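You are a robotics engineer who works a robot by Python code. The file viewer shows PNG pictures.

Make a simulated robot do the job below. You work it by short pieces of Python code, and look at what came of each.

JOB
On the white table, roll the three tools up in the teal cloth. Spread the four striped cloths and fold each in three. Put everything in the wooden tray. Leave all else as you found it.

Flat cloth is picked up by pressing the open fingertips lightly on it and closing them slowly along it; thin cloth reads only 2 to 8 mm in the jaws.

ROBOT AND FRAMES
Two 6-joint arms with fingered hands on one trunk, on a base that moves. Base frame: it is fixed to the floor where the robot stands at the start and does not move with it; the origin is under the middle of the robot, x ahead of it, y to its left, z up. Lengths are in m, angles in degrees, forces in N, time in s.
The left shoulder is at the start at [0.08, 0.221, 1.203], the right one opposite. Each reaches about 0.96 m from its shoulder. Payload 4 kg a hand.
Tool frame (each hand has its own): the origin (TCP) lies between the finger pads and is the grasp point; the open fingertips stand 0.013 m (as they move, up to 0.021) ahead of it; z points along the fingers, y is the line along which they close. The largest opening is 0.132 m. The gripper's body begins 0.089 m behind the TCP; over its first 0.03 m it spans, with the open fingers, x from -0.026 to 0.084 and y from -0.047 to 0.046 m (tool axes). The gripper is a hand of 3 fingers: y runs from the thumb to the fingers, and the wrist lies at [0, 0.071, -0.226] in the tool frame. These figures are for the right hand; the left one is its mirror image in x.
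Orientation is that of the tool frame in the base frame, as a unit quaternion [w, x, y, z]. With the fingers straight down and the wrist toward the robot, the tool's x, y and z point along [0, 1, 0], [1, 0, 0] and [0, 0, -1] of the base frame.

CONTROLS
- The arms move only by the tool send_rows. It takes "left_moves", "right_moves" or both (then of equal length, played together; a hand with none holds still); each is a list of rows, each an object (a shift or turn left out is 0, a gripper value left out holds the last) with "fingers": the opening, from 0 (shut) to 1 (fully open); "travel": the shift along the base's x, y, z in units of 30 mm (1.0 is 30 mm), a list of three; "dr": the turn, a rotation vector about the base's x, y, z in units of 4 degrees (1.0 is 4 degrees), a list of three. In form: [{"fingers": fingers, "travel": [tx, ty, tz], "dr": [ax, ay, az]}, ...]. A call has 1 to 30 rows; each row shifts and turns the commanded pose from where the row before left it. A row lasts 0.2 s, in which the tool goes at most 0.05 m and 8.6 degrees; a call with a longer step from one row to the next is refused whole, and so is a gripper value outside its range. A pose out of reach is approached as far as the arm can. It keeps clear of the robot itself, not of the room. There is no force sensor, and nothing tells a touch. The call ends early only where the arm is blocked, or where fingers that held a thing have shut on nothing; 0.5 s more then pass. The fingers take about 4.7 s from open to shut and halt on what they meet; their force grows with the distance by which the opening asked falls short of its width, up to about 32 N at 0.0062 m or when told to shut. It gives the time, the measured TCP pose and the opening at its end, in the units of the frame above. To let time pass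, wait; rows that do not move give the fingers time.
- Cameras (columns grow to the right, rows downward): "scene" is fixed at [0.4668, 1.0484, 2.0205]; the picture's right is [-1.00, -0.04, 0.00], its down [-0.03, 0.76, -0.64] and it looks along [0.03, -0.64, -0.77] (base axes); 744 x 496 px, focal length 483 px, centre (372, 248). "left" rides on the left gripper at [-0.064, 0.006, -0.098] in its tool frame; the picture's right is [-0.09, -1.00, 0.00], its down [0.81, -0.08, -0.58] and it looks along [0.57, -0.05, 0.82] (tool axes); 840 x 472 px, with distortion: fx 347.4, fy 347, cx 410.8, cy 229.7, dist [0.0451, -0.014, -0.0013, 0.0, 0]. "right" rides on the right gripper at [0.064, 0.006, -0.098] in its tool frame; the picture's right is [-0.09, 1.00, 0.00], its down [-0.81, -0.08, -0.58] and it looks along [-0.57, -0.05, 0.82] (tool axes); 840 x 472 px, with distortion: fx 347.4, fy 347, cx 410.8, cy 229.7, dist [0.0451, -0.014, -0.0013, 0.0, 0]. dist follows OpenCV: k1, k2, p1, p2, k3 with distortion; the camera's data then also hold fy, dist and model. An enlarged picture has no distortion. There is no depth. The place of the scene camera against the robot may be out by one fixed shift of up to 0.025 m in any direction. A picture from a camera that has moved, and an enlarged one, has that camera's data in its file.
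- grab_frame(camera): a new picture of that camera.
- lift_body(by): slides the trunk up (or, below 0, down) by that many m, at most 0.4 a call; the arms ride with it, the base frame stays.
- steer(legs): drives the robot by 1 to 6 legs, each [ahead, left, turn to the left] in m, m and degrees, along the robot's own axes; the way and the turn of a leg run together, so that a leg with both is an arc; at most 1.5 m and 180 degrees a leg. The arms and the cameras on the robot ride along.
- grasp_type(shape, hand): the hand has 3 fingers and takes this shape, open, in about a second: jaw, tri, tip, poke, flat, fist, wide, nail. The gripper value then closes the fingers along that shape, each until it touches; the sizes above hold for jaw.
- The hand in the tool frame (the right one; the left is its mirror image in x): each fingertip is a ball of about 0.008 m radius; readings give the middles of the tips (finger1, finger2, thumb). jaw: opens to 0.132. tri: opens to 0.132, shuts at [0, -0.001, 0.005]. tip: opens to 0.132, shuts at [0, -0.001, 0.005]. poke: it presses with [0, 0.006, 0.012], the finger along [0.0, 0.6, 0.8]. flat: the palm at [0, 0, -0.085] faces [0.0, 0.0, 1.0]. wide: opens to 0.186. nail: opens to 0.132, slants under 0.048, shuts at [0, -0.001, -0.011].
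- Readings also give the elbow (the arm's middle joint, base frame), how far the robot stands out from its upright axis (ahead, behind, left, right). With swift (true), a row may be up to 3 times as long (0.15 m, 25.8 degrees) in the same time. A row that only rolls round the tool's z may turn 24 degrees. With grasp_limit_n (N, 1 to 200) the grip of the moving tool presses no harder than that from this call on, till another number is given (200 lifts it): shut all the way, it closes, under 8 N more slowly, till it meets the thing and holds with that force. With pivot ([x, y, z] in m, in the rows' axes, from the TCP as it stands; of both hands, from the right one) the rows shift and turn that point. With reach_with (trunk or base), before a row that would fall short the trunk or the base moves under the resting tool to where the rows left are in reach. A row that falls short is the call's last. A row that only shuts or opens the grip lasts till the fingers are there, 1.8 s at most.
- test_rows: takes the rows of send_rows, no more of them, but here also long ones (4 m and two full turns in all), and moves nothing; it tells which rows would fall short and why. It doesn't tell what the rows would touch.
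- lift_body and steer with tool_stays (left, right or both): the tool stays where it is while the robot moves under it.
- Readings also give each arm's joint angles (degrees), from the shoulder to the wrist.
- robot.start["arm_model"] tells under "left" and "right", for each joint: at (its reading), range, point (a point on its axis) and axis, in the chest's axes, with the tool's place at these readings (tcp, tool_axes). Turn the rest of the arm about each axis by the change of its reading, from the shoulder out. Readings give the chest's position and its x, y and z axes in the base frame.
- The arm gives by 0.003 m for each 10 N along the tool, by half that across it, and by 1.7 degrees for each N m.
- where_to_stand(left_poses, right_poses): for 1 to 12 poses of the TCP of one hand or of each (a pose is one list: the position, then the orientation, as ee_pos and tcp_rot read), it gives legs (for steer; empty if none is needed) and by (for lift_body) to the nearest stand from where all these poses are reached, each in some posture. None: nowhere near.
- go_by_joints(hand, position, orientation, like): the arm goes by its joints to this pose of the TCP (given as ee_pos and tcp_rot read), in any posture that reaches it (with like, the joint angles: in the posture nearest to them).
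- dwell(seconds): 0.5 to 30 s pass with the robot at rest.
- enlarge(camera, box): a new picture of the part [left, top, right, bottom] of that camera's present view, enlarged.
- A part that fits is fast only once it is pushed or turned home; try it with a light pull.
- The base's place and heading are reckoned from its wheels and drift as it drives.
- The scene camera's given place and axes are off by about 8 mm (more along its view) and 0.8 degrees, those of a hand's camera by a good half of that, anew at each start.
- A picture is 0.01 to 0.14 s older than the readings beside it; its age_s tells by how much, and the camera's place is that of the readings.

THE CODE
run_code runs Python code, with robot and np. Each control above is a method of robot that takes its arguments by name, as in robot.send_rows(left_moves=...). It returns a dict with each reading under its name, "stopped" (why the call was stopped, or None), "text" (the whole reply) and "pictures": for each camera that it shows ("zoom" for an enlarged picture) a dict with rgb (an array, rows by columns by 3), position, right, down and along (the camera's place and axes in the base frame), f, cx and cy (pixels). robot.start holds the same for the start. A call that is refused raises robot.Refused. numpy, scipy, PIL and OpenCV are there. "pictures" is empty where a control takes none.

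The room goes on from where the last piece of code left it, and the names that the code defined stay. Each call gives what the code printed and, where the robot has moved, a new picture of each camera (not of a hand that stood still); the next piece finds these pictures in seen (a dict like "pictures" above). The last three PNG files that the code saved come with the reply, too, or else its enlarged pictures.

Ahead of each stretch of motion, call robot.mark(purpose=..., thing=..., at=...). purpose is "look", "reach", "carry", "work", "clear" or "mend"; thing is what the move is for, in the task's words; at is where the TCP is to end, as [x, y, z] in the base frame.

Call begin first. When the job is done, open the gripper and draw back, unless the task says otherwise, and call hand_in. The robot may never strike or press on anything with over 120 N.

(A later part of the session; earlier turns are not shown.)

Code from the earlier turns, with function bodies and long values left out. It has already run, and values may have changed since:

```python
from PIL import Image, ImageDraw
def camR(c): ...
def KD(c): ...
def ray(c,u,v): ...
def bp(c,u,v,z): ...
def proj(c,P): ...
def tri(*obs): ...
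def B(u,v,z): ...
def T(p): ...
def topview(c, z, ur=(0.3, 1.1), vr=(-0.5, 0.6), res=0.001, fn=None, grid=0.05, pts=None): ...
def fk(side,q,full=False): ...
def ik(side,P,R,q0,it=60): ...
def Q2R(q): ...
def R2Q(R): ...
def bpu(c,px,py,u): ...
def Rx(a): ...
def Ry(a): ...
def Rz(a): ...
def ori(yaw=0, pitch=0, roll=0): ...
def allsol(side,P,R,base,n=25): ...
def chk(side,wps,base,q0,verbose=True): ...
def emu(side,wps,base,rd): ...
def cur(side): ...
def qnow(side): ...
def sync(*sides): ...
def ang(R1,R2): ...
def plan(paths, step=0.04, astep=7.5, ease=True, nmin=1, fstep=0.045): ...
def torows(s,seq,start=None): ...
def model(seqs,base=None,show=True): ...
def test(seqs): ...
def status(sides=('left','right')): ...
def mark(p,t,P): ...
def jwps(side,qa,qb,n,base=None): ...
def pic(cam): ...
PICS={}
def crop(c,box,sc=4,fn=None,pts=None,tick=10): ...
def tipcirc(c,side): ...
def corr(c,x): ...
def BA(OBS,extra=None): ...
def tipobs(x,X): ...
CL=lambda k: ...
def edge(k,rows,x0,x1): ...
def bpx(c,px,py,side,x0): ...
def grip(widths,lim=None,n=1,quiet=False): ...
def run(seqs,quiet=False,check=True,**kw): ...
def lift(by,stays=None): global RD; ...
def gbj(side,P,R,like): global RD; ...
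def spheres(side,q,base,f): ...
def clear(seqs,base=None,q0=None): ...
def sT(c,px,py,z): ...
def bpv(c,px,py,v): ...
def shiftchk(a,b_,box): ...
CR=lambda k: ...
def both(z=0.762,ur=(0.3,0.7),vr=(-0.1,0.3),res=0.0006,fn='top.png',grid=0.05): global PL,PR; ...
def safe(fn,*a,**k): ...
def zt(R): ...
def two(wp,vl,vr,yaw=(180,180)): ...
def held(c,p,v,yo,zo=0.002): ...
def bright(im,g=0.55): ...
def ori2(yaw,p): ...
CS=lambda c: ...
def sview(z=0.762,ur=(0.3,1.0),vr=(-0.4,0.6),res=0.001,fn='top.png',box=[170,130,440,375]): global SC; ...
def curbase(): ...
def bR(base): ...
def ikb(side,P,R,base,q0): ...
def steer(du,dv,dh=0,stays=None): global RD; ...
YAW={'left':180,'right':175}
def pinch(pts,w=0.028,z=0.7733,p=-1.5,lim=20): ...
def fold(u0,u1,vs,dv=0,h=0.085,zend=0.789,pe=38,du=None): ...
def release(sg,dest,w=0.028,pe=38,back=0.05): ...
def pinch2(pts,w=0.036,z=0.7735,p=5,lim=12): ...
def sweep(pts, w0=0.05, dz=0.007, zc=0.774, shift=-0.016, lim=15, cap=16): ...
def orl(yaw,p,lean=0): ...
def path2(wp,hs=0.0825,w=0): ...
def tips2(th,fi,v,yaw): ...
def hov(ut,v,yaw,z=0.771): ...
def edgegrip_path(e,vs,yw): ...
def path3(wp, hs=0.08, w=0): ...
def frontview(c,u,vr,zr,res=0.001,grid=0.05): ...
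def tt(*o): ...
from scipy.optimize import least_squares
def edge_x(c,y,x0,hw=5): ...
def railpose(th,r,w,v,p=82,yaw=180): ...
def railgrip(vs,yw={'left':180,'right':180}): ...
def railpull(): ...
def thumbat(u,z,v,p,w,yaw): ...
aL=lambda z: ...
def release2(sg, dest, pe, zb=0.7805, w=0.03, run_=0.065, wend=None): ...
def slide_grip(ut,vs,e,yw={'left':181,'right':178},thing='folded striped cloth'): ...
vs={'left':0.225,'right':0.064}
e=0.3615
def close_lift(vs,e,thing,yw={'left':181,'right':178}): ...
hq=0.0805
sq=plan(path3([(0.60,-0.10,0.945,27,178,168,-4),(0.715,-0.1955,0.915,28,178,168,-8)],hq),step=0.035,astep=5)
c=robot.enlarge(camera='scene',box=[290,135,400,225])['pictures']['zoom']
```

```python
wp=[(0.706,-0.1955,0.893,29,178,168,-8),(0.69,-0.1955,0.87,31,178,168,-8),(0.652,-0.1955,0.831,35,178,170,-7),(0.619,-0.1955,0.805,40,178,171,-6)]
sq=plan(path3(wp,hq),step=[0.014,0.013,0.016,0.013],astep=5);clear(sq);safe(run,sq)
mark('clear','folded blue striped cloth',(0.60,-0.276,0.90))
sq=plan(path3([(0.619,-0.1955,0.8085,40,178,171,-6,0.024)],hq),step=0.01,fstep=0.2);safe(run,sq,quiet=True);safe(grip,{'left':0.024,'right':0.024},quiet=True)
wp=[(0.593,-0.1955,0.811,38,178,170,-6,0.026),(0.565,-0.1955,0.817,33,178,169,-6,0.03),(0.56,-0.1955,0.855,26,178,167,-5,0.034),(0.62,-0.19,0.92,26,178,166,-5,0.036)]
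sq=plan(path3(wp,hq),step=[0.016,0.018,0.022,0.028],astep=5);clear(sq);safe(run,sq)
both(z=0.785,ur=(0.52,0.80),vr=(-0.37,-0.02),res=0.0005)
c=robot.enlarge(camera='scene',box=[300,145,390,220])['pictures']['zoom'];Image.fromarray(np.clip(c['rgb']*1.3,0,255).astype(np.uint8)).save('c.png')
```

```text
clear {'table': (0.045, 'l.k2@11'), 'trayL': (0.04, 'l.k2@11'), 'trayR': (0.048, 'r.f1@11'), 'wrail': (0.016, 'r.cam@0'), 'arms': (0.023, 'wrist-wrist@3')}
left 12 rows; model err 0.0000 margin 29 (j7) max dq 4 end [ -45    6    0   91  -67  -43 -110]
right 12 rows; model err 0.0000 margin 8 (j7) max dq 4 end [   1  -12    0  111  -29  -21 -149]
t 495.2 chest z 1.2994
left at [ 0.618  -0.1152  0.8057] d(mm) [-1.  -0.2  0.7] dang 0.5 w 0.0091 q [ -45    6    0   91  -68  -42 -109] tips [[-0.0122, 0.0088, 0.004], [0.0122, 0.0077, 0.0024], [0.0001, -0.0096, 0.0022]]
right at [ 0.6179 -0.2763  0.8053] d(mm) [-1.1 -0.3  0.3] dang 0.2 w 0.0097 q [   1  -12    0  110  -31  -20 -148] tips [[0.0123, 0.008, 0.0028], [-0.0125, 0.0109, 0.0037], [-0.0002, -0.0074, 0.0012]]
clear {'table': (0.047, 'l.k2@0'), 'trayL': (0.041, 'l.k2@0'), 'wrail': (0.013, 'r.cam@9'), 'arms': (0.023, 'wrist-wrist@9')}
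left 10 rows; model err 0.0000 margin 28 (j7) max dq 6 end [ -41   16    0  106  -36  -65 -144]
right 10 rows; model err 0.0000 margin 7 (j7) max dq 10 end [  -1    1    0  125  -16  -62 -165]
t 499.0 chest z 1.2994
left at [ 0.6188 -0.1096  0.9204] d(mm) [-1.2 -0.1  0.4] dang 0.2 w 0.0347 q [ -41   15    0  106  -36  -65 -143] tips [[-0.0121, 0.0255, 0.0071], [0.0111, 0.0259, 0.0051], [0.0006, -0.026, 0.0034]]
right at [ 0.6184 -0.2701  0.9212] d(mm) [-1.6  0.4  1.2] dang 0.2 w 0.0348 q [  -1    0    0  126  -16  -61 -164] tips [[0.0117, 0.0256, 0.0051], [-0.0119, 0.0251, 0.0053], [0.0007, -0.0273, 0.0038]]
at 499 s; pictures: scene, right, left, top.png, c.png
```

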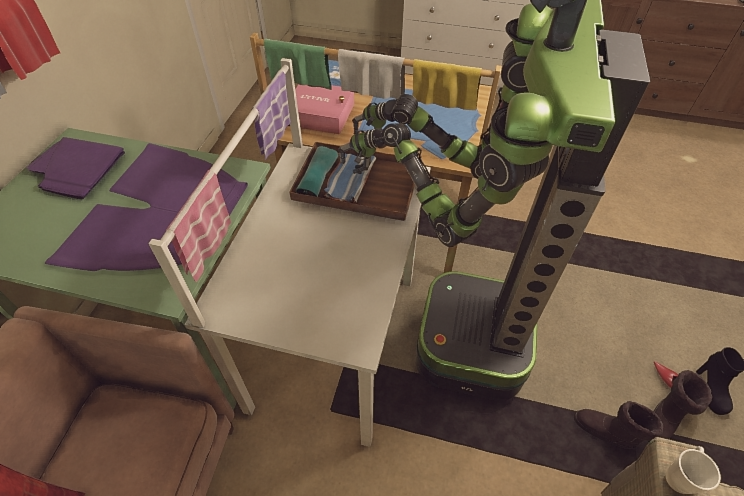

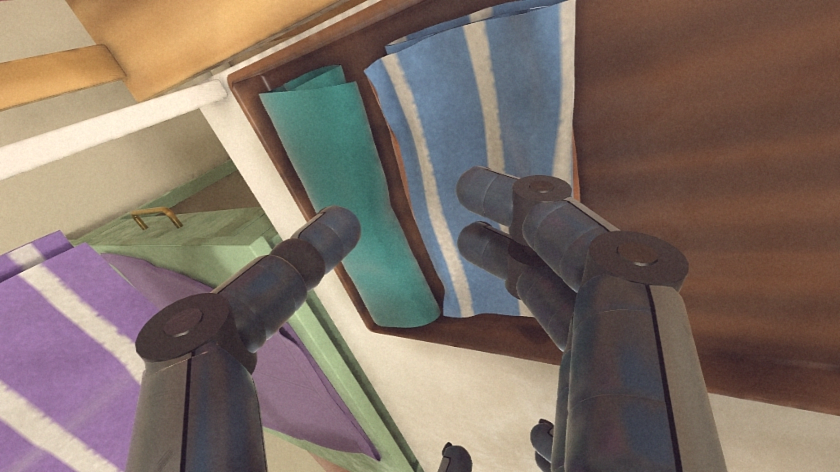

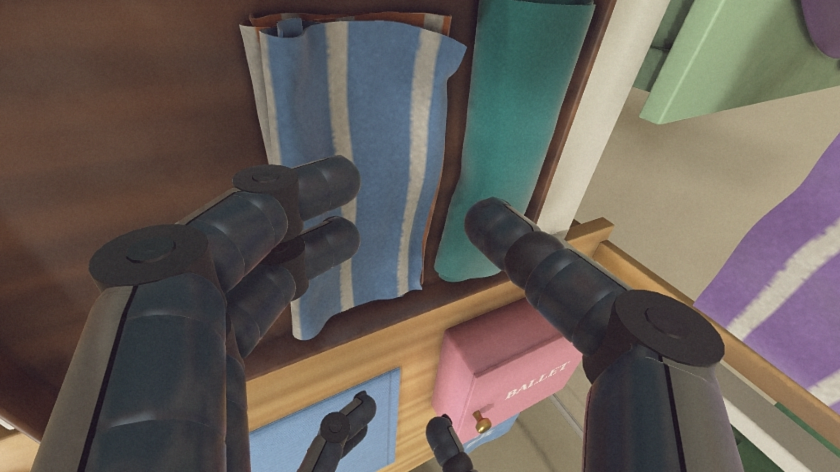

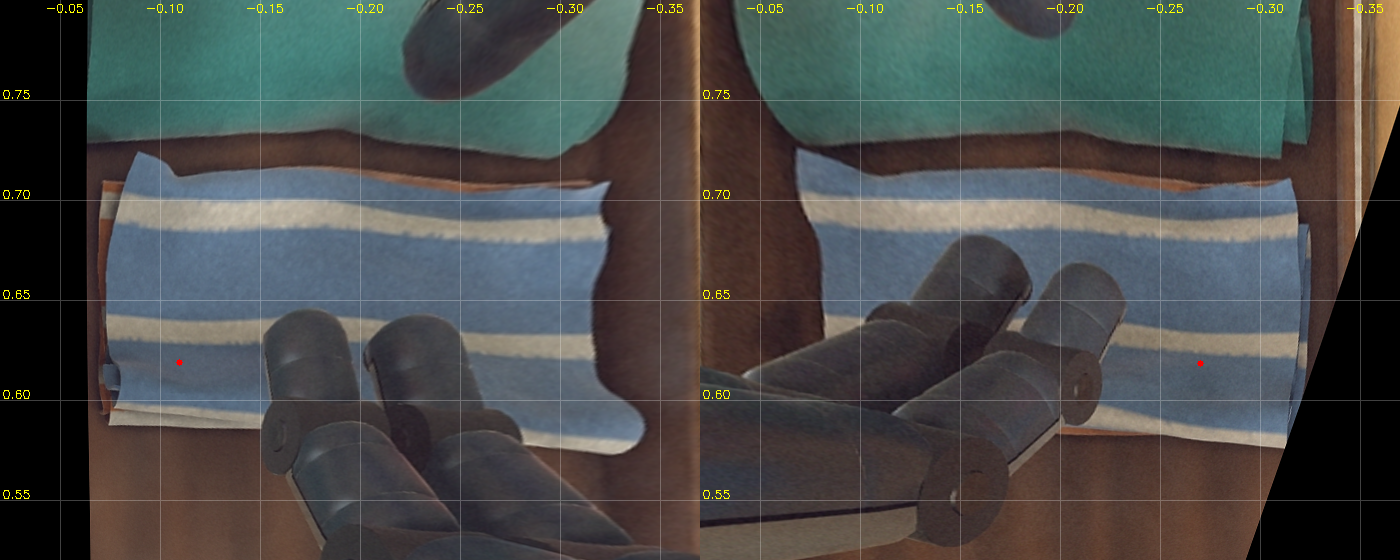

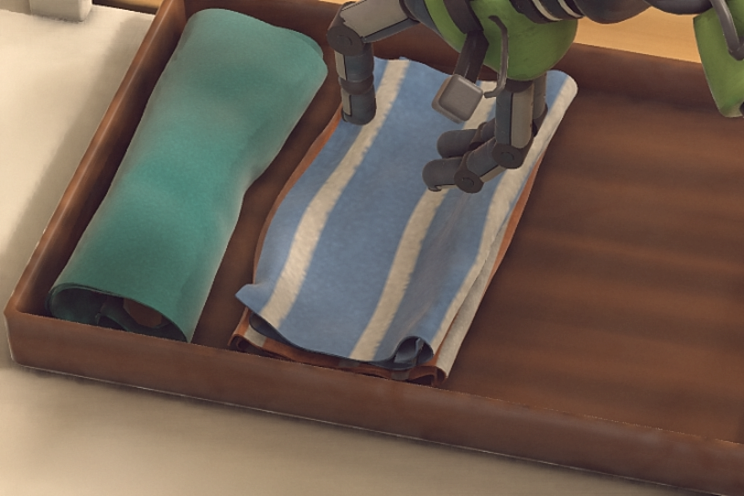

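```python
base=(0.09,-0.017,0,1.30)
for ln in (-10,-14):
  wp=[(0.67,-0.19,0.92,26,178,166,-5),(0.76,-0.18,1.01,55,180,172,ln),(0.858,-0.176,1.108,82,180,180,ln),(0.911,-0.176,1.119,82,180,180,ln),(0.85,-0.17,1.137,78,180,178,ln),(0.78,-0.15,1.155,68,180,174,ln),(0.725,-0.11,1.145,60,182,170,ln*0.6),(0.74,-0.05,1.08,57,184,172,0)]
  pp=path3(wp,0.079)
  for s in pp: print(ln,s);chk(s,[x[:2] for x in pp[s]],base,qnow(s))
```

```text
-10 left
   [ 0.67  -0.111  0.92 ] [ -41   16    0  106  -36  -65 -143] err 0.000 elb [0.27 0.11 0.94] wr [ 0.51 -0.09  1.09]
   [ 0.76  -0.101  1.01 ] [ -36   16    0  103  -56  -38 -129] err 0.000 elb [0.28 0.12 0.95] wr [ 0.54 -0.07  1.08]
   [ 0.858 -0.097  1.108] [ -30   26    0   86 -121  -23  -68] err 0.000 elb [0.34 0.1  0.98] wr [ 0.63 -0.07  1.07]
   [ 0.911 -0.097  1.119] [ -28   34    0   74 -130  -23  -58] err 0.000 elb [0.38 0.09 1.01] wr [ 0.68 -0.07  1.08]
   [ 0.85  -0.091  1.137] [-30  27   0  93 -91 -21 -98] err 0.000 elb [0.34 0.1  0.98] wr [ 0.62 -0.06  1.11]
   [ 0.78  -0.071  1.155] [ -33   22    0  112  -49  -34 -142] err 0.000 elb [0.32 0.11 0.96] wr [ 0.55 -0.04  1.17]
   [ 0.725 -0.031  1.145] [ -34   18    0  124  -42  -49 -151] err 0.000 elb [0.29 0.12 0.95] wr [ 0.49 -0.01  1.2 ]
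   [0.74  0.029 1.08 ] [ -27   12    0  122  -44  -45 -146] err 0.000 elb [0.27 0.15 0.94] wr [0.51 0.02 1.14]
-10 right
   [ 0.67  -0.269  0.92 ] [  -1    1    0  125  -16  -61 -164] err 0.000 elb [ 0.21 -0.24  0.92] wr [ 0.51 -0.23  1.09]
   [ 0.76  -0.259  1.01 ] [  -4    4    0  119  -34  -32 -151] err 0.000 elb [ 0.23 -0.23  0.92] wr [ 0.54 -0.21  1.08]
   [ 0.858 -0.255  1.108] [  -3   16    0  101 -117  -11  -71] err 0.000 elb [ 0.31 -0.23  0.94] wr [ 0.63 -0.22  1.07]
   [ 0.911 -0.255  1.119] [  -3   24    0   91 -127  -12  -61] err 0.000 elb [ 0.36 -0.23  0.97] wr [ 0.68 -0.22  1.08]
   [ 0.85  -0.249  1.137] [  -4   18    0  107  -64  -14 -124] err 0.000 elb [ 0.32 -0.23  0.95] wr [ 0.62 -0.21  1.11]
   [ 0.78  -0.229  1.155] [  -8   15    0  124  -36  -35 -154] err 0.000 elb [ 0.3  -0.22  0.94] wr [ 0.55 -0.18  1.17]
   [ 0.725 -0.189  1.145] [ -15   12    0  133  -34  -50 -156] err 0.000 elb [ 0.28 -0.21  0.94] wr [ 0.5  -0.15  1.2 ]
   [ 0.74  -0.129  1.08 ] [ -19    9    0  126  -36  -44 -148] err 0.000 elb [ 0.26 -0.21  0.93] wr [ 0.51 -0.12  1.14]
-14 left
   [ 0.67  -0.111  0.92 ] [ -41   16    0  106  -36  -65 -143] err 0.000 elb [0.27 0.11 0.94] wr [ 0.51 -0.09  1.09]
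   [ 0.76  -0.101  1.01 ] [ -35   15    0  104  -51  -35 -131] err 0.000 elb [0.28 0.12 0.94] wr [ 0.54 -0.06  1.08]
   [ 0.858 -0.097  1.108] [ -29   26    0   87 -124  -19  -63] err 0.000 elb [0.34 0.11 0.97] wr [ 0.63 -0.05  1.07]
   [ 0.911 -0.097  1.119] [ -26   34    0   75 -135  -20  -51] err 0.000 elb [0.38 0.1  1.  ] wr [ 0.68 -0.05  1.08]
   [ 0.85  -0.091  1.137] [-29  26   0  93 -89 -17 -98] err 0.000 elb [0.34 0.11 0.98] wr [ 0.62 -0.05  1.11]
   [ 0.78  -0.071  1.155] [ -31   22    0  113  -42  -32 -145] err 0.000 elb [0.32 0.11 0.96] wr [ 0.55 -0.03  1.17]
   [ 0.725 -0.031  1.145] [ -33   18    0  125  -39  -48 -152] err 0.000 elb [0.29 0.12 0.95] wr [ 0.5  -0.01  1.2 ]
   [0.74  0.029 1.08 ] [ -27   12    0  122  -44  -45 -146] err 0.000 elb [0.27 0.15 0.94] wr [0.51 0.02 1.14]
-14 right
   [ 0.67  -0.269  0.92 ] [  -1    1    0  125  -16  -61 -164] err 0.000 elb [ 0.21 -0.24  0.92] wr [ 0.51 -0.23  1.09]
   [ 0.76  -0.259  1.01 ] [  -7    5    0  118  -43  -34 -146] err 0.000 elb [ 0.24 -0.23  0.92] wr [ 0.54 -0.19  1.08]
   [ 0.858 -0.255  1.108] [  -5   17    0  100 -113  -16  -78] err 0.000 elb [ 0.31 -0.23  0.95] wr [ 0.63 -0.2   1.07]
   [ 0.911 -0.255  1.119] [  -4   25    0   90 -120  -17  -70] err 0.000 elb [ 0.36 -0.22  0.97] wr [ 0.68 -0.2   1.08]
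   [ 0.85  -0.249  1.137] [  -6   18    0  106  -75  -18 -117] err 0.000 elb [ 0.32 -0.22  0.95] wr [ 0.62 -0.19  1.11]
   [ 0.78  -0.229  1.155] [ -10   15    0  123  -44  -36 -150] err 0.000 elb [ 0.3  -0.21  0.94] wr [ 0.55 -0.17  1.17]
   [ 0.725 -0.189  1.145] [ -16   12    0  133  -38  -50 -154] err 0.000 elb [ 0.28 -0.21  0.94] wr [ 0.5  -0.14  1.2 ]
   [ 0.74  -0.129  1.08 ] [ -19    9    0  126  -36  -44 -148] err 0.000 elb [ 0.26 -0.21  0.93] wr [ 0.51 -0.12  1.14]
at 499 s; pictures: none, as the robot has not moved
```

```python
mark('reach','purple striped cloth on the rail',(0.911,-0.255,1.119))
steer(0.05,0,0)
LN=-12
wp=[(0.76,-0.178,1.01,55,180,172,LN,0.036),(0.858,-0.176,1.108,82,180,180,LN,0.038)]
sq=plan(path3(wp,0.079),step=[0.036,0.03],astep=6);clear(sq);safe(run,sq)
PICS['p2L']=pic('left');PICS['p2R']=pic('right')
```

```text
steer None [ 0.091 -0.018  0.122  1.299] 500.9
clear {'rail': (0.023, 'l.th@10'), 'wrail': (0.016, 'r.cam@0'), 'arms': (0.019, 'wrist-wrist@4')}
left 11 rows; model err 0.0001 margin 29 (j7) max dq 20 end [ -30   26    0   86 -122  -21  -66]
right 11 rows; model err 0.0001 margin 8 (j7) max dq 25 end [  -4   16    0  101 -113  -13  -76]
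t 504.6 chest z 1.2994
left at [ 0.8576 -0.0974  1.1084] d(mm) [-0.4 -0.4  0.4] dang 0.2 w 0.0369 q [ -30   25    0   87 -122  -21  -66] tips [[-0.012, 0.0271, 0.0063], [0.0111, 0.0259, 0.0051], [-0.0003, -0.028, 0.0045]]
right at [ 0.8582 -0.2548  1.1078] d(mm) [ 0.2  0.2 -0.2] dang 0.3 w 0.0367 q [  -4   16    0  102 -116  -14  -74] tips [[0.0127, 0.026, 0.0051], [-0.0125, 0.0258, 0.0052], [0.0004, -0.0276, 0.0035]]
at 505 s; pictures: scene, right, left
```

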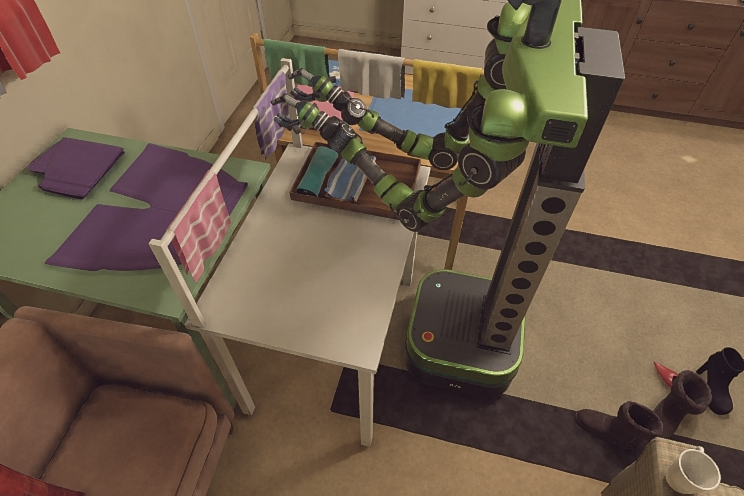

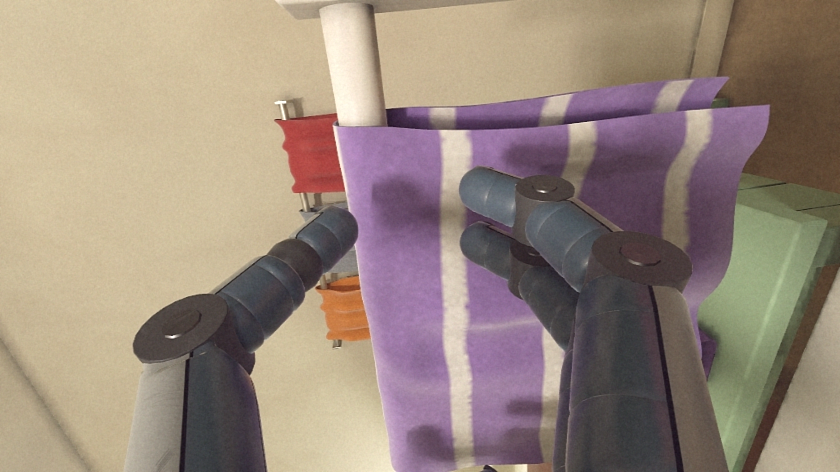

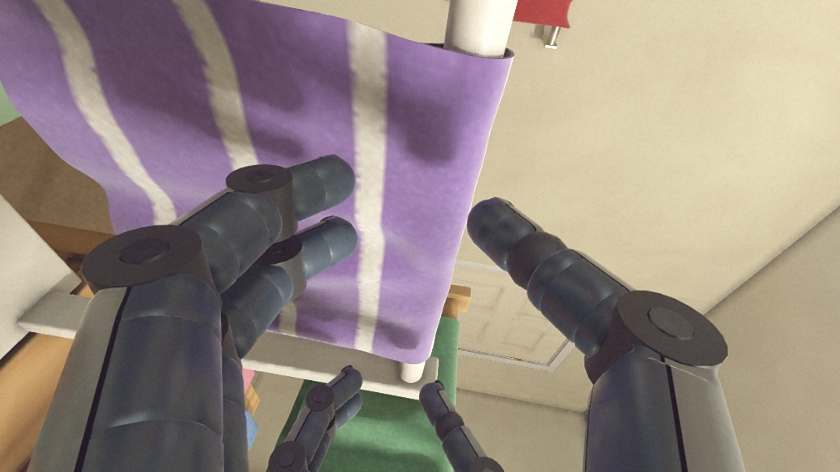

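```python
R2=CR('p2R');L2=CL('p2L')
def railfit(ob):
    rs=[]
    for c,y,x,sg in ob:
        xe=edge_x(c,y,x);o,d=ray(c,xe,y);o=T(o);d=T(d);n=np.array([-d[2],d[0]]);n/=np.linalg.norm(n);rs.append((o[[0,2]],n,sg,round(float(xe-x),1)))
    f=least_squares(lambda x:[(x[:2]-o)@n+sg*0.01105 for o,n,sg,_ in rs],[0.915,1.117]);print(np.round(f.x,4),np.round(f.fun*1000,1),[r[3] for r in rs]);return f.x
railfit([(R2,40,324,1),(R2,100,334,1),(R2,40,378,-1),(R2,95,384,-1)])
railfit([(L2,10,516,1),(L2,35,510,1),(L2,10,450,-1),(L2,32,447,-1)])
print('top R',tt((R2,334,126),(L2,429,359)),'top L',bpu(L2,514,54,0.913))
print('hems',bpu(R2,769,104,0.90),bpu(R2,729,76,0.93),'stripe3',bpu(R2,456,130,0.903),bpu(L2,366,26,0.903))
print('blue stripe3 was',bpu(CR('b2R'),466,98,0.903),bpu(CL('b2L'),351,66,0.903))
```

```text
[0.9168 1.1191] [-0.1  0.1 -0.1  0.1] [-0.1, 0.4, -1.2, -0.7]
[0.9157 1.1197] [-0.  0. -0.  0.] [-1.2, -1.8, -1.6, -1.8]
top R (array([ 0.9066, -0.2878,  1.1321]), [0.0008, 0.0008]) top L [ 0.913  -0.058   1.1343]
hems [ 0.9    -0.2762  0.9323] [ 0.93   -0.2881  0.9248] stripe3 [ 0.903  -0.281   1.0782] [ 0.903  -0.0532  1.0827]
blue stripe3 was [ 0.903  -0.0145  1.074 ] [0.903  0.2111 1.0763]
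at 505 s; pictures: none, as the robot has not moved
```

```python
RU,RZ=0.9163,1.1194
def railgrip2(vs,ln,th0=38):
    def rp(s,th,r,w):
        P,R,w=railpose(th,r,w,vs[s]);return (P,orl(180,82,ln*(0.8 if s=='left' else 1)),w)
    P={s:[rp(s,th0+10,0.028,0.036),rp(s,th0,0.019,0.034),rp(s,(th0+8)/2,0.019,0.032),rp(s,8,0.019,0.028),rp(s,-5,0.0195,0.0235)] for s in vs}
    return plan(P,step=[0.014,0.005,0.005,0.005,0.005],fstep=0.03)
vs={'left':-0.095,'right':-0.253}
sq=railgrip2(vs,LN);safe(run,sq,grasp_limit_n=8)
safe(grip,{'left':0,'right':0},8)
a0=np.hstack([pic('left')['rgb'],pic('right')['rgb']]);Image.fromarray(a0).save('a.png')
mark('carry','purple striped cloth off the rail',(0.88,-0.253,1.125))
railpull()
```

```text
left 9 rows; model err 0.0001 margin 33 (j5) max dq 3 end [ -27   34    0   76 -131  -21  -55]
right 9 rows; model err 0.0001 margin 42 (j5) max dq 3 end [  -4   24    0   91 -121  -14  -68]
t 507.0 chest z 1.2994
left at [ 0.906  -0.0956  1.1211] d(mm) [-4.7 -0.6  1.7] dang 0.3 w 0.0261 q [ -27   33    0   76 -132  -21  -55] tips [[-0.012, 0.0187, 0.0038], [0.0122, 0.0179, 0.0037], [0.0001, -0.0182, 0.0024]]
right at [ 0.9063 -0.2533  1.1209] d(mm) [-4.4 -0.3  1.5] dang 0.4 w 0.0269 q [  -4   24    0   92 -123  -15  -66] tips [[0.0117, 0.0177, 0.0044], [-0.011, 0.0201, 0.004], [0.0003, -0.0181, 0.0013]]
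left 1 rows; model err 0.0000 margin 32 (j5) max dq 1 end [ -27   34    0   75 -132  -21  -54]
right 1 rows; model err 0.0000 margin 42 (j5) max dq 1 end [  -4   25    0   90 -122  -14  -67]
t 507.4 chest z 1.2994
left at [ 0.906  -0.0956  1.121 ] d(mm) [-4.7 -0.6  1.6] dang 0.3 w 0.0257 q [ -27   33    0   76 -132  -21  -55] tips [[-0.012, 0.0187, 0.0038], [0.0122, 0.0179, 0.0037], [0.0001, -0.0182, 0.0024]]
right at [ 0.9064 -0.2533  1.1209] d(mm) [-4.3 -0.3  1.5] dang 0.4 w 0.0269 q [  -4   24    0   92 -123  -15  -66] tips [[0.0117, 0.0177, 0.0044], [-0.011, 0.0201, 0.004], [0.0003, -0.0181, 0.0013]]
left 11 rows; model err 0.0001 margin 33 (j5) max dq 1 end [ -28   30    0   83 -122  -20  -65]
right 11 rows; model err 0.0001 margin 44 (j5) max dq 3 end [  -4   21    0   98 -110  -13  -79]
t 510.6 chest z 1.2994
left at [ 0.8806 -0.0954  1.1246] d(mm) [ 0.6 -0.4 -0.1] dang 0.2 w 0.0079 q [ -29   29    0   84 -122  -20  -65] tips [[-0.0122, 0.0073, 0.0027], [0.0115, 0.0082, 0.0028], [-0.0001, -0.0066, 0.0007]]
right at [ 0.8803 -0.2533  1.1246] d(mm) [ 0.2 -0.3 -0.1] dang 0.3 w 0.0035 q [  -4   20    0   99 -111  -14  -78] tips [[0.0123, 0.0067, 0.0042], [-0.0114, 0.0075, 0.0042], [0.0007, -0.0066, 0.0019]]
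at 511 s; pictures: scene, right, left, a.png
```

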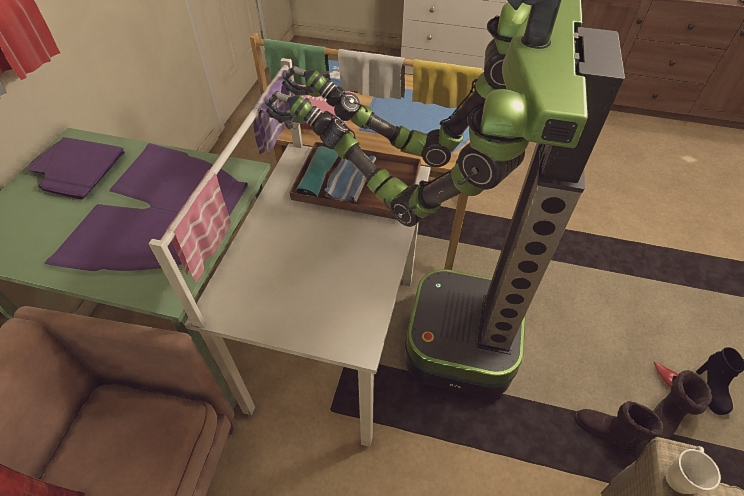

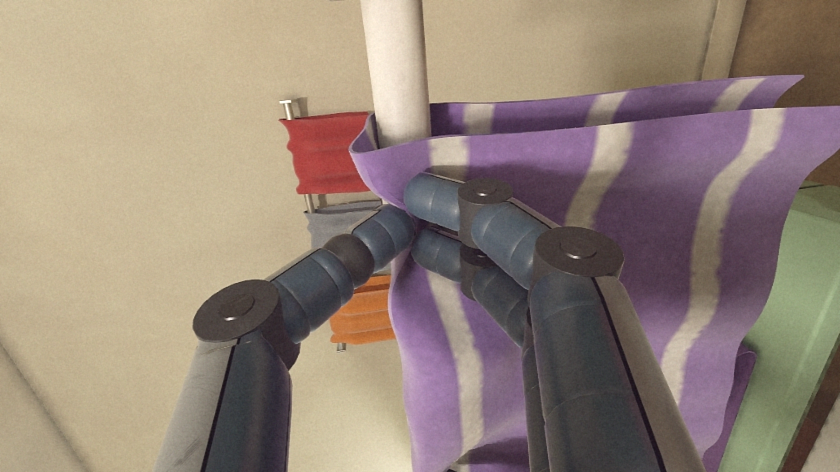

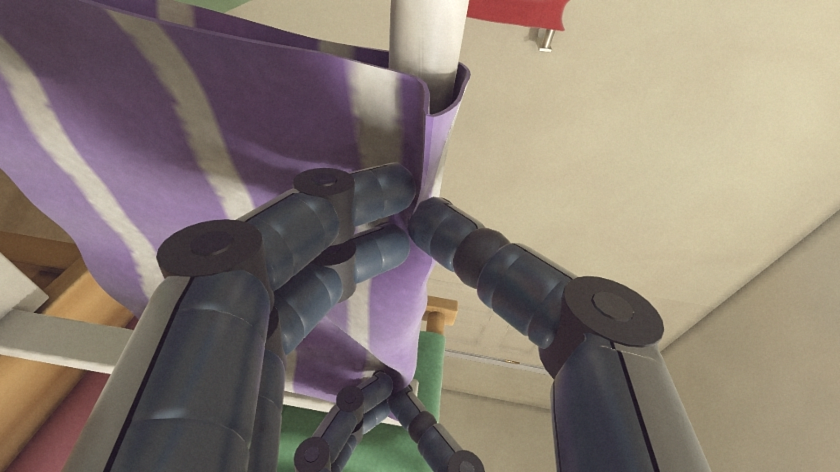

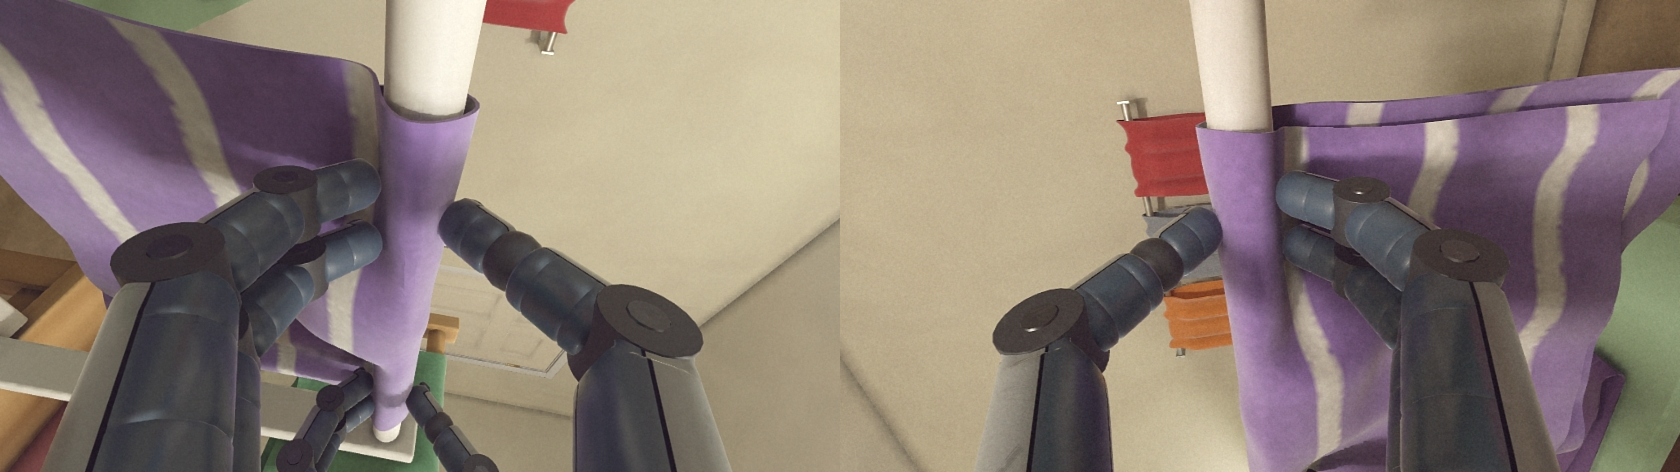

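```python
mark('carry','purple striped cloth to the table',(0.612,0.08,0.787))
hb=0.079
wp=[(0.85,-0.171,1.137,78,180,178,LN),(0.78,-0.152,1.155,68,180,174,LN),(0.725,-0.115,1.145,60,182,171,LN*0.6),(0.75,-0.04,1.08,57,184,173,-2)]
sq=plan(path3(wp,hb),step=[0.014,0.022,0.024,0.028],astep=6);clear(sq);safe(run,sq,grasp_limit_n=20)
c=robot.enlarge(camera='scene',box=[220,80,380,240])['pictures']['zoom'];Image.fromarray(c['rgb']).save('c.png')
```

```text
clear {'rail': (0.005, 'r.f2@0'), 'postR': (0.049, 'r.f1@0'), 'wrail': (0.041, 'r.cam@0'), 'arms': (0.019, 'wrist-wrist@8')}
left 14 rows; model err 0.0001 margin 21 (j7) max dq 18 end [ -25   12    0  122  -39  -43 -148]
right 14 rows; model err 0.0000 margin 13 (j4) max dq 17 end [ -21   11    0  124  -41  -44 -147]
t 514.2 chest z 1.2994
left at [0.7499 0.0394 1.0801] d(mm) [-0.1  0.4  0.1] dang 0.2 w 0.0068 q [ -25   11    0  122  -40  -43 -147] tips [[-0.0123, 0.0057, 0.0033], [0.0121, 0.0056, 0.0025], [0.0003, -0.0063, 0.0005]]
right at [ 0.75   -0.1192  1.0798] d(mm) [ 0.  -0.2 -0.2] dang 0.2 w 0.0021 q [ -21   10    0  124  -41  -43 -146] tips [[0.0122, 0.0057, 0.0036], [-0.0114, 0.0075, 0.0042], [-0.0002, -0.0055, 0.0019]]
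at 514 s; pictures: scene, right, left, c.png
```

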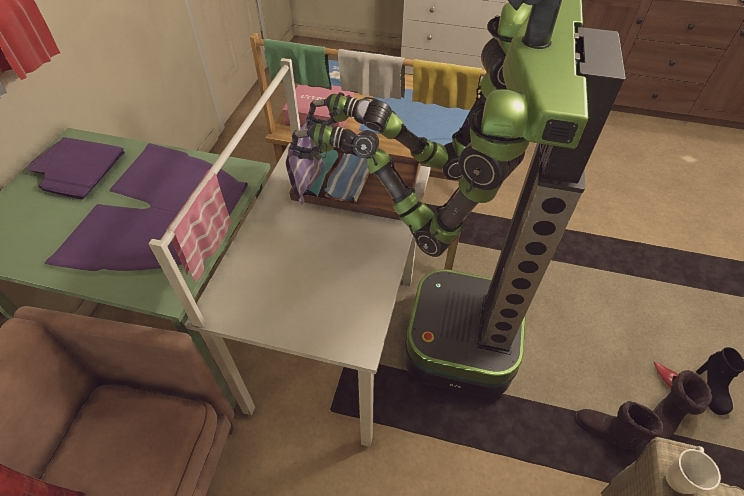

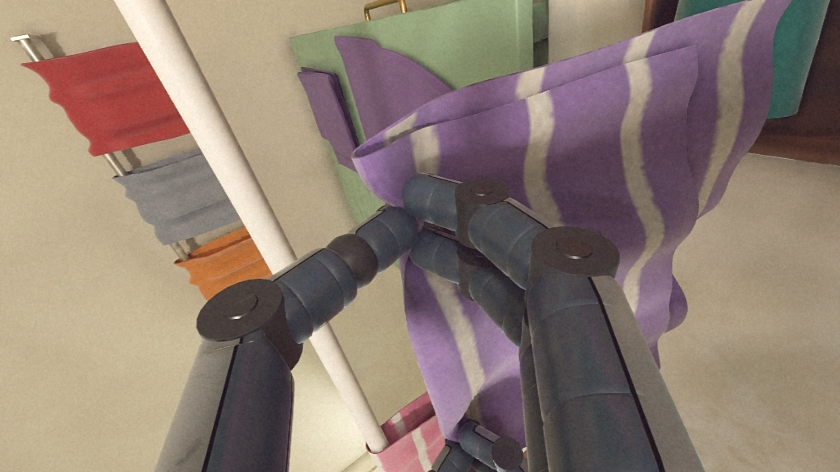

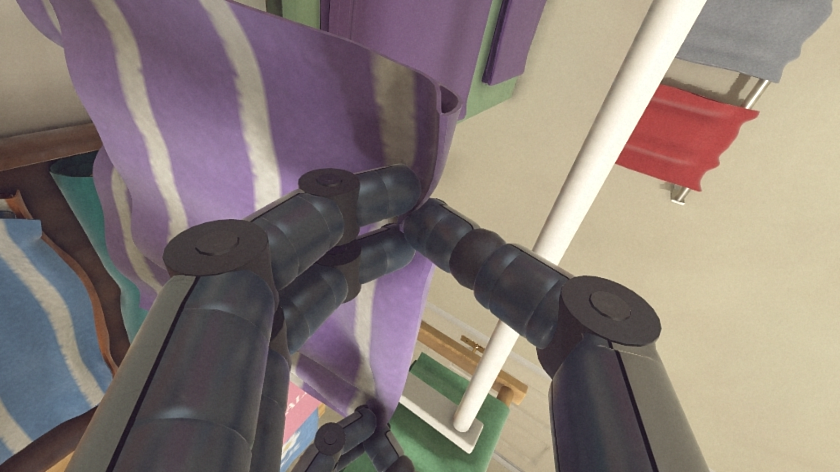

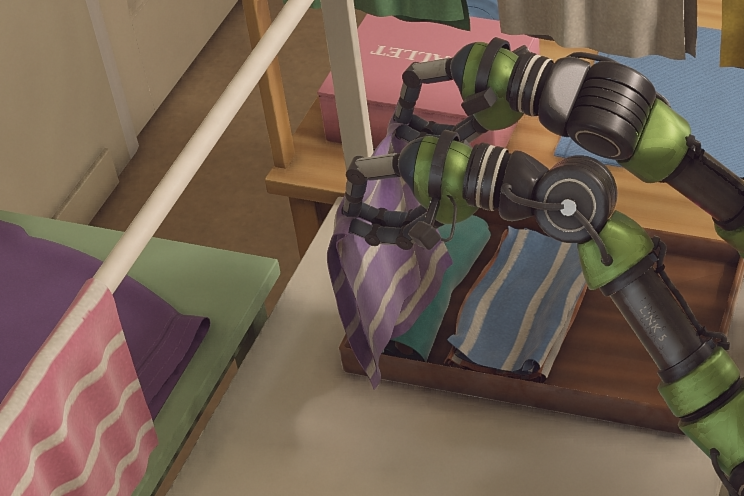

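```python
steer(0,0.155,-0.1)
vc=0.14
wp=[(0.815,0.135,1.035,56,183,175,0),(0.845,vc,0.997,55,182,176,0),(0.82,vc,0.966,54,182,176,0),(0.72,vc,0.878,51,181,177,0),(0.638,vc,0.808,48,180,178,0),(0.608,vc,0.787,48,180,178,0)]
sq=plan(path3(wp,hb),step=[0.028,0.02,0.018,0.028,0.026,0.014],astep=6);clear(sq);safe(run,sq)
sview(ur=(0.5,0.92),vr=(-0.05,0.35),res=0.0007,fn='s.png');
```

```text
steer None [ 0.092  0.139 -0.078  1.299] 519.4
clear {'table': (0.018, 'r.k1@20'), 'rail': (0.034, 'r.th@5'), 'trayL': (0.038, 'r.cam@20'), 'arms': (0.024, 'wrist-wrist@0')}
left 21 rows; model err 0.0001 margin 24 (j7) max dq 5 end [-32 -18   0 107 -87 -32 -93]
right 21 rows; model err 0.0001 margin 26 (j7) max dq 5 end [-33 -17   0 107 -87 -34 -91]
t 524.2 chest z 1.2994
left at [0.608  0.2179 0.7873] d(mm) [-0.  -1.1  0.3] dang 0.2 w 0.0068 q [-32 -18   0 107 -88 -32 -91] tips [[-0.0123, 0.0057, 0.0033], [0.0121, 0.0056, 0.0025], [0.0003, -0.0063, 0.0005]]
right at [0.6069 0.0598 0.7872] d(mm) [-1.1 -1.2  0.2] dang 0.2 w 0.002 q [-33 -17   0 106 -88 -35 -89] tips [[0.0122, 0.0057, 0.0036], [-0.0114, 0.0075, 0.0042], [-0.0002, -0.0055, 0.0019]]
at 524 s; pictures: scene, right, left, s.png
```

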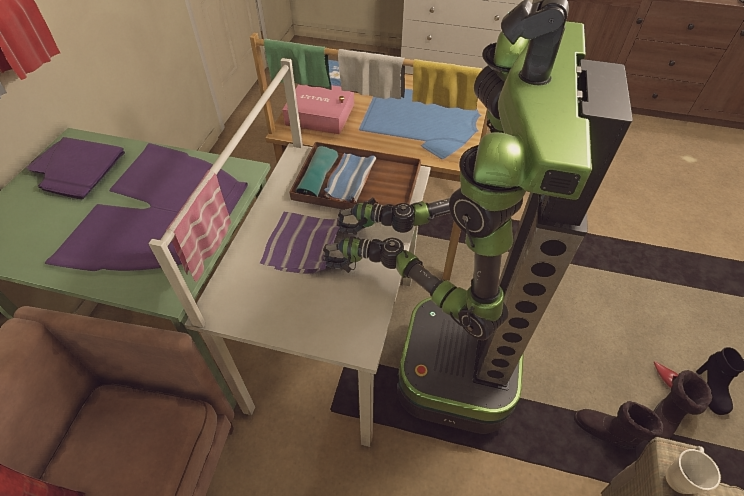

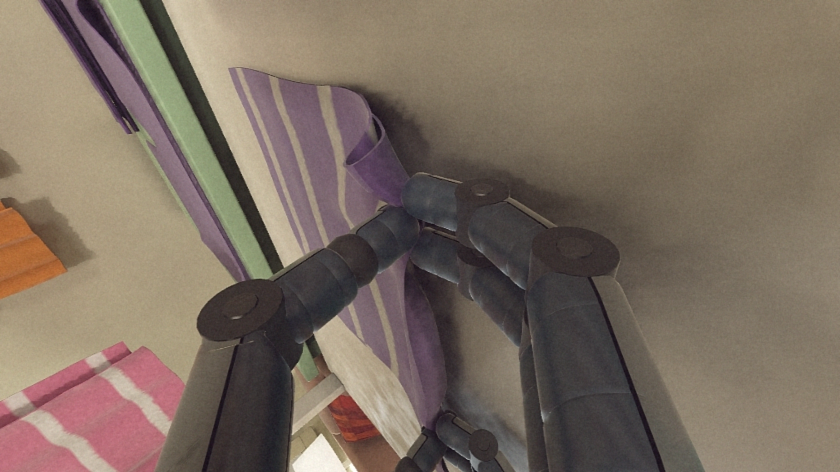

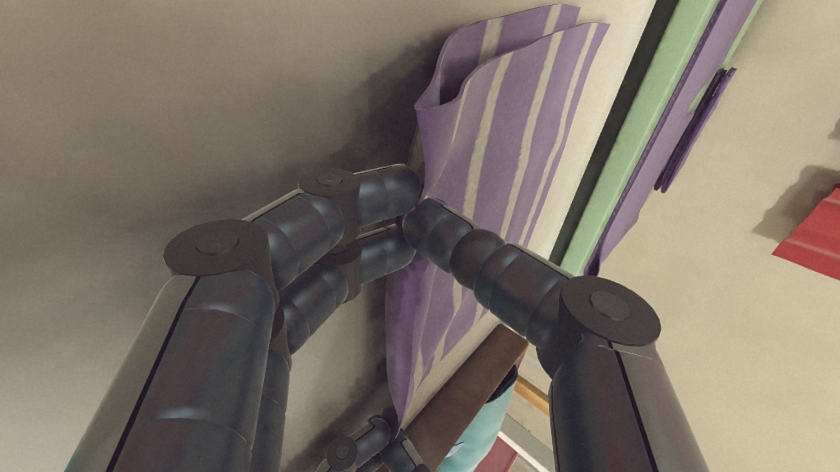

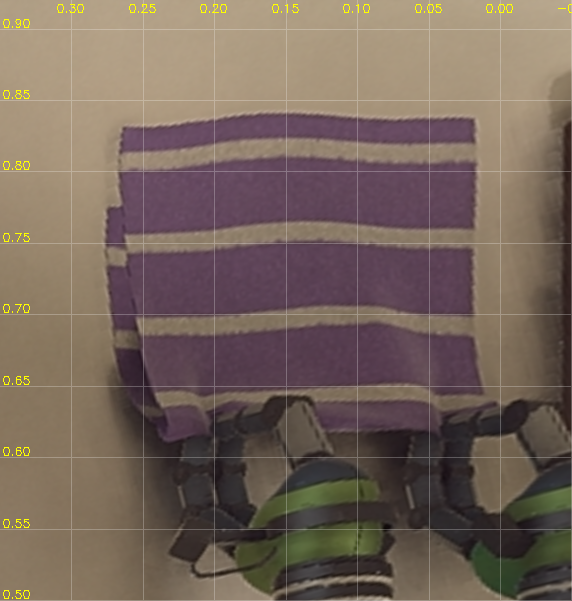

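```python
release(1,{'left':((0.813,0.225,0.82),ori(181,0)),'right':((0.817,0.06,0.82),ori(176,0))},w=0.039,pe=48,back=0.025)
both(ur=(0.58,0.88),vr=(-0.03,0.32),res=0.0005)
```

```text
clear {'table': (0.019, 'r.k1@0'), 'rail': (0.021, 'r.kt@13'), 'trayL': (0.04, 'r.cam@0'), 'arms': (0.031, 'wrist-wrist@1')}
left 14 rows; model err 0.0001 margin 7 (j7) max dq 15 end [ -13   35    0   67  -10  -63 -165]
right 14 rows; model err 0.0001 margin 12 (j7) max dq 15 end [ -14   37    0   64  -13  -63 -160]
t 528.8 chest z 1.2994
left at [0.8124 0.2233 0.82  ] d(mm) [-0.6 -1.7  0. ] dang 0.2 w 0.039 q [ -13   34    0   68  -10  -64 -164] tips [[-0.0123, 0.0271, 0.006], [0.0113, 0.0279, 0.0048], [-0.0001, -0.0293, 0.0044]]
right at [0.8161 0.0586 0.821 ] d(mm) [-0.9 -1.4  1. ] dang 0.2 w 0.0365 q [ -14   36    0   66  -13  -64 -160] tips [[0.0121, 0.0268, 0.0061], [-0.0126, 0.0273, 0.0053], [0.0, -0.0283, 0.005]]
at 529 s; pictures: scene, right, left, top.png
```

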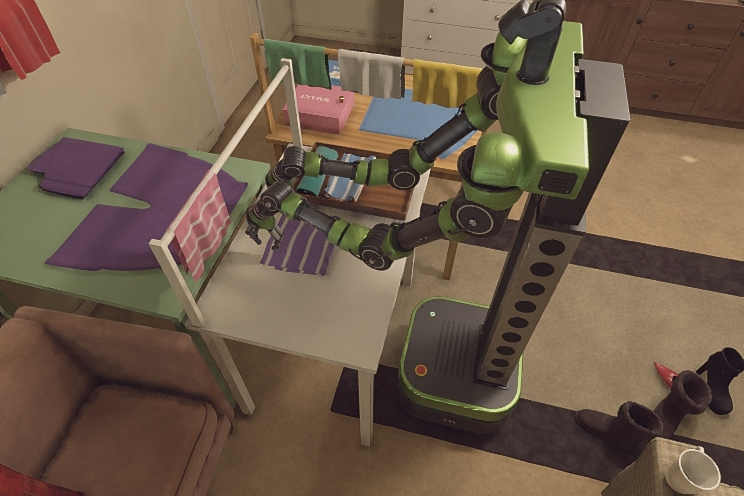

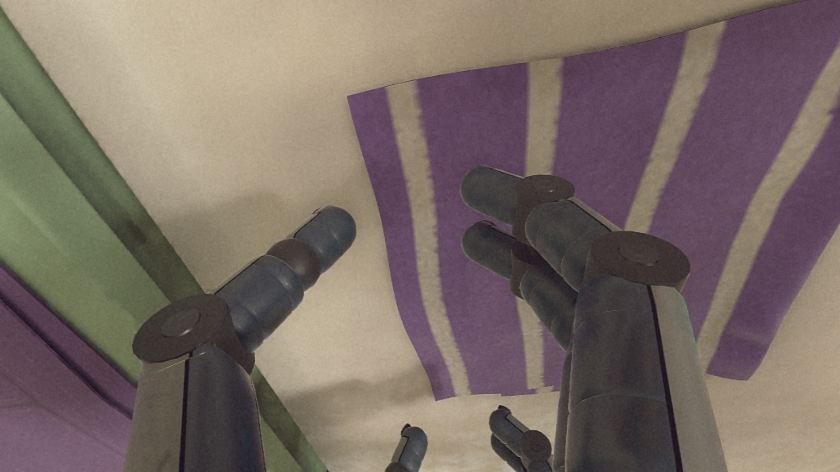

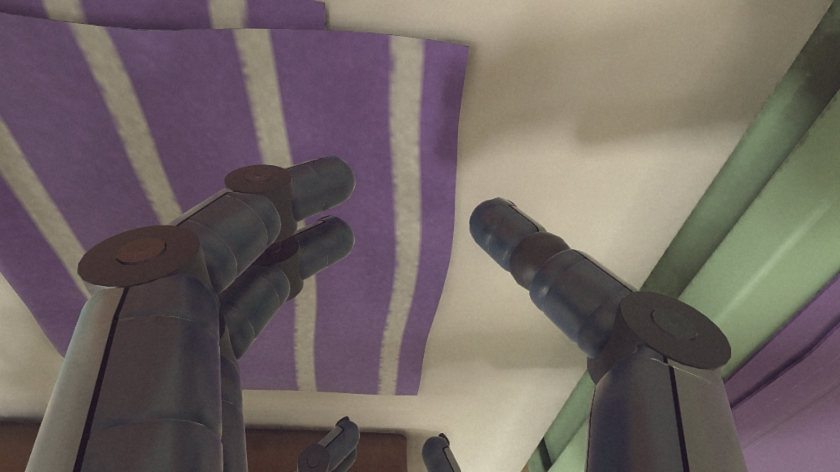

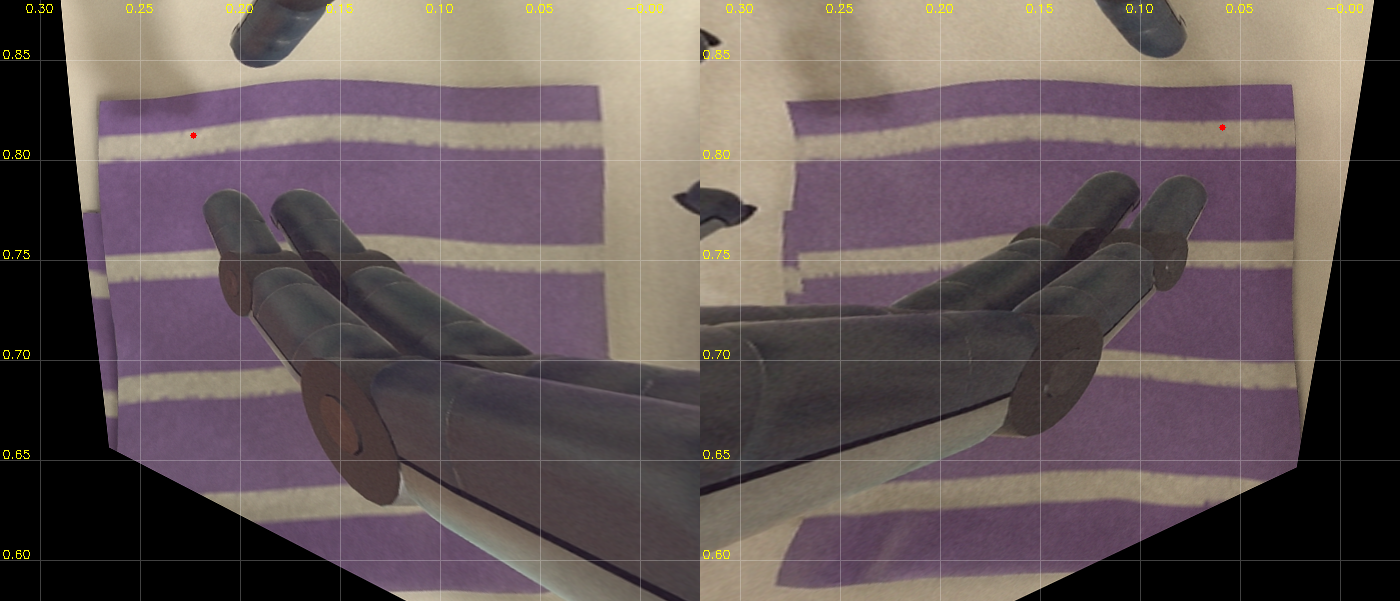

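```python
mark('reach','top hem of the purple striped cloth',(0.816,0.065,0.7732))
YAW['left']=181;YAW['right']=176
pinch({'left':(0.8115,0.231),'right':(0.8165,0.066)},w=0.039,z=0.7732,p=-1.5)
mark('work','purple striped cloth (spread)',(0.418,0.055,0.787))
hs=0.0825
sq=plan(path2([(0.803,0.148,0.797,3,181,176),(0.755,0.147,0.86,10,181,176)],hs),step=[0.012,0.024],astep=6);clear(sq);safe(run,sq)
```

```text
clear {'rail': (0.023, 'r.palmT@2'), 'arms': (0.039, 'wrist-wrist@5')}
left 6 rows; model err 0.0001 margin 7 (j7) max dq 2 end [ -12   35    0   60  -10  -58 -164]
right 6 rows; model err 0.0001 margin 13 (j7) max dq 3 end [ -15   38    0   56  -14  -57 -157]
t 530.6 chest z 1.2996
left at [0.8111 0.2293 0.7746] d(mm) [-0.4 -1.7  1.4] dang 0.3 w 0.0393 q [ -13   35    0   60  -10  -57 -164] tips [[-0.0123, 0.0271, 0.006], [0.0113, 0.0279, 0.0048], [0.0001, -0.0278, 0.0037]]
right at [0.8163 0.0646 0.7747] d(mm) [-0.2 -1.4  1.5] dang 0.6 w 0.0376 q [ -15   37    0   56  -14  -56 -157] tips [[0.0116, 0.0266, 0.0043], [-0.0126, 0.0273, 0.0053], [0.0003, -0.0282, 0.0039]]
left 1 rows; model err 0.0000 margin 8 (j7) max dq 1 end [ -12   35    0   60  -10  -58 -164]
right 1 rows; model err 0.0001 margin 15 (j7) max dq 1 end [ -15   38    0   55  -14  -57 -157]
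t 533.3 chest z 1.2994
left at [0.8113 0.2288 0.7755] d(mm) [-0.2 -2.2  2.3] dang 0.3 w 0.0 q [ -13   35    0   60  -10  -57 -164] tips [[-0.0119, 0.005, 0.0065], [0.0125, 0.0039, 0.006], [-0.0008, -0.009, 0.0053]]
right at [0.8168 0.0651 0.7755] d(mm) [ 0.3 -0.9  2.3] dang 0.5 w 0.0 q [ -15   37    0   56  -14  -56 -157] tips [[0.0125, 0.0047, 0.0051], [-0.0122, 0.0043, 0.005], [0.0003, -0.0055, 0.003]]
clear {'rail': (0.027, 'r.palmT@0'), 'arms': (0.039, 'wrist-wrist@6')}
left 7 rows; model err 0.0001 margin 8 (j7) max dq 7 end [ -15   21    0   95  -13  -67 -164]
right 7 rows; model err 0.0001 margin 14 (j7) max dq 7 end [ -18   22    0   93  -17  -68 -158]
t 535.8 chest z 1.2994
left at [0.7546 0.2278 0.8597] d(mm) [-0.4 -1.7 -0.3] dang 0.3 w 0.0 q [ -16   20    0   95  -14  -67 -164] tips [[-0.0123, 0.0036, 0.0046], [0.0125, 0.0039, 0.006], [-0.0008, -0.009, 0.0053]]
right at [0.7544 0.0636 0.8601] d(mm) [-0.6 -0.9  0.1] dang 0.2 w 0.0 q [ -18   21    0   93  -17  -67 -158] tips [[0.0125, 0.0047, 0.0051], [-0.0123, 0.0008, 0.0042], [-0.0003, -0.0036, 0.0029]]
at 536 s; pictures: scene, right, left
```

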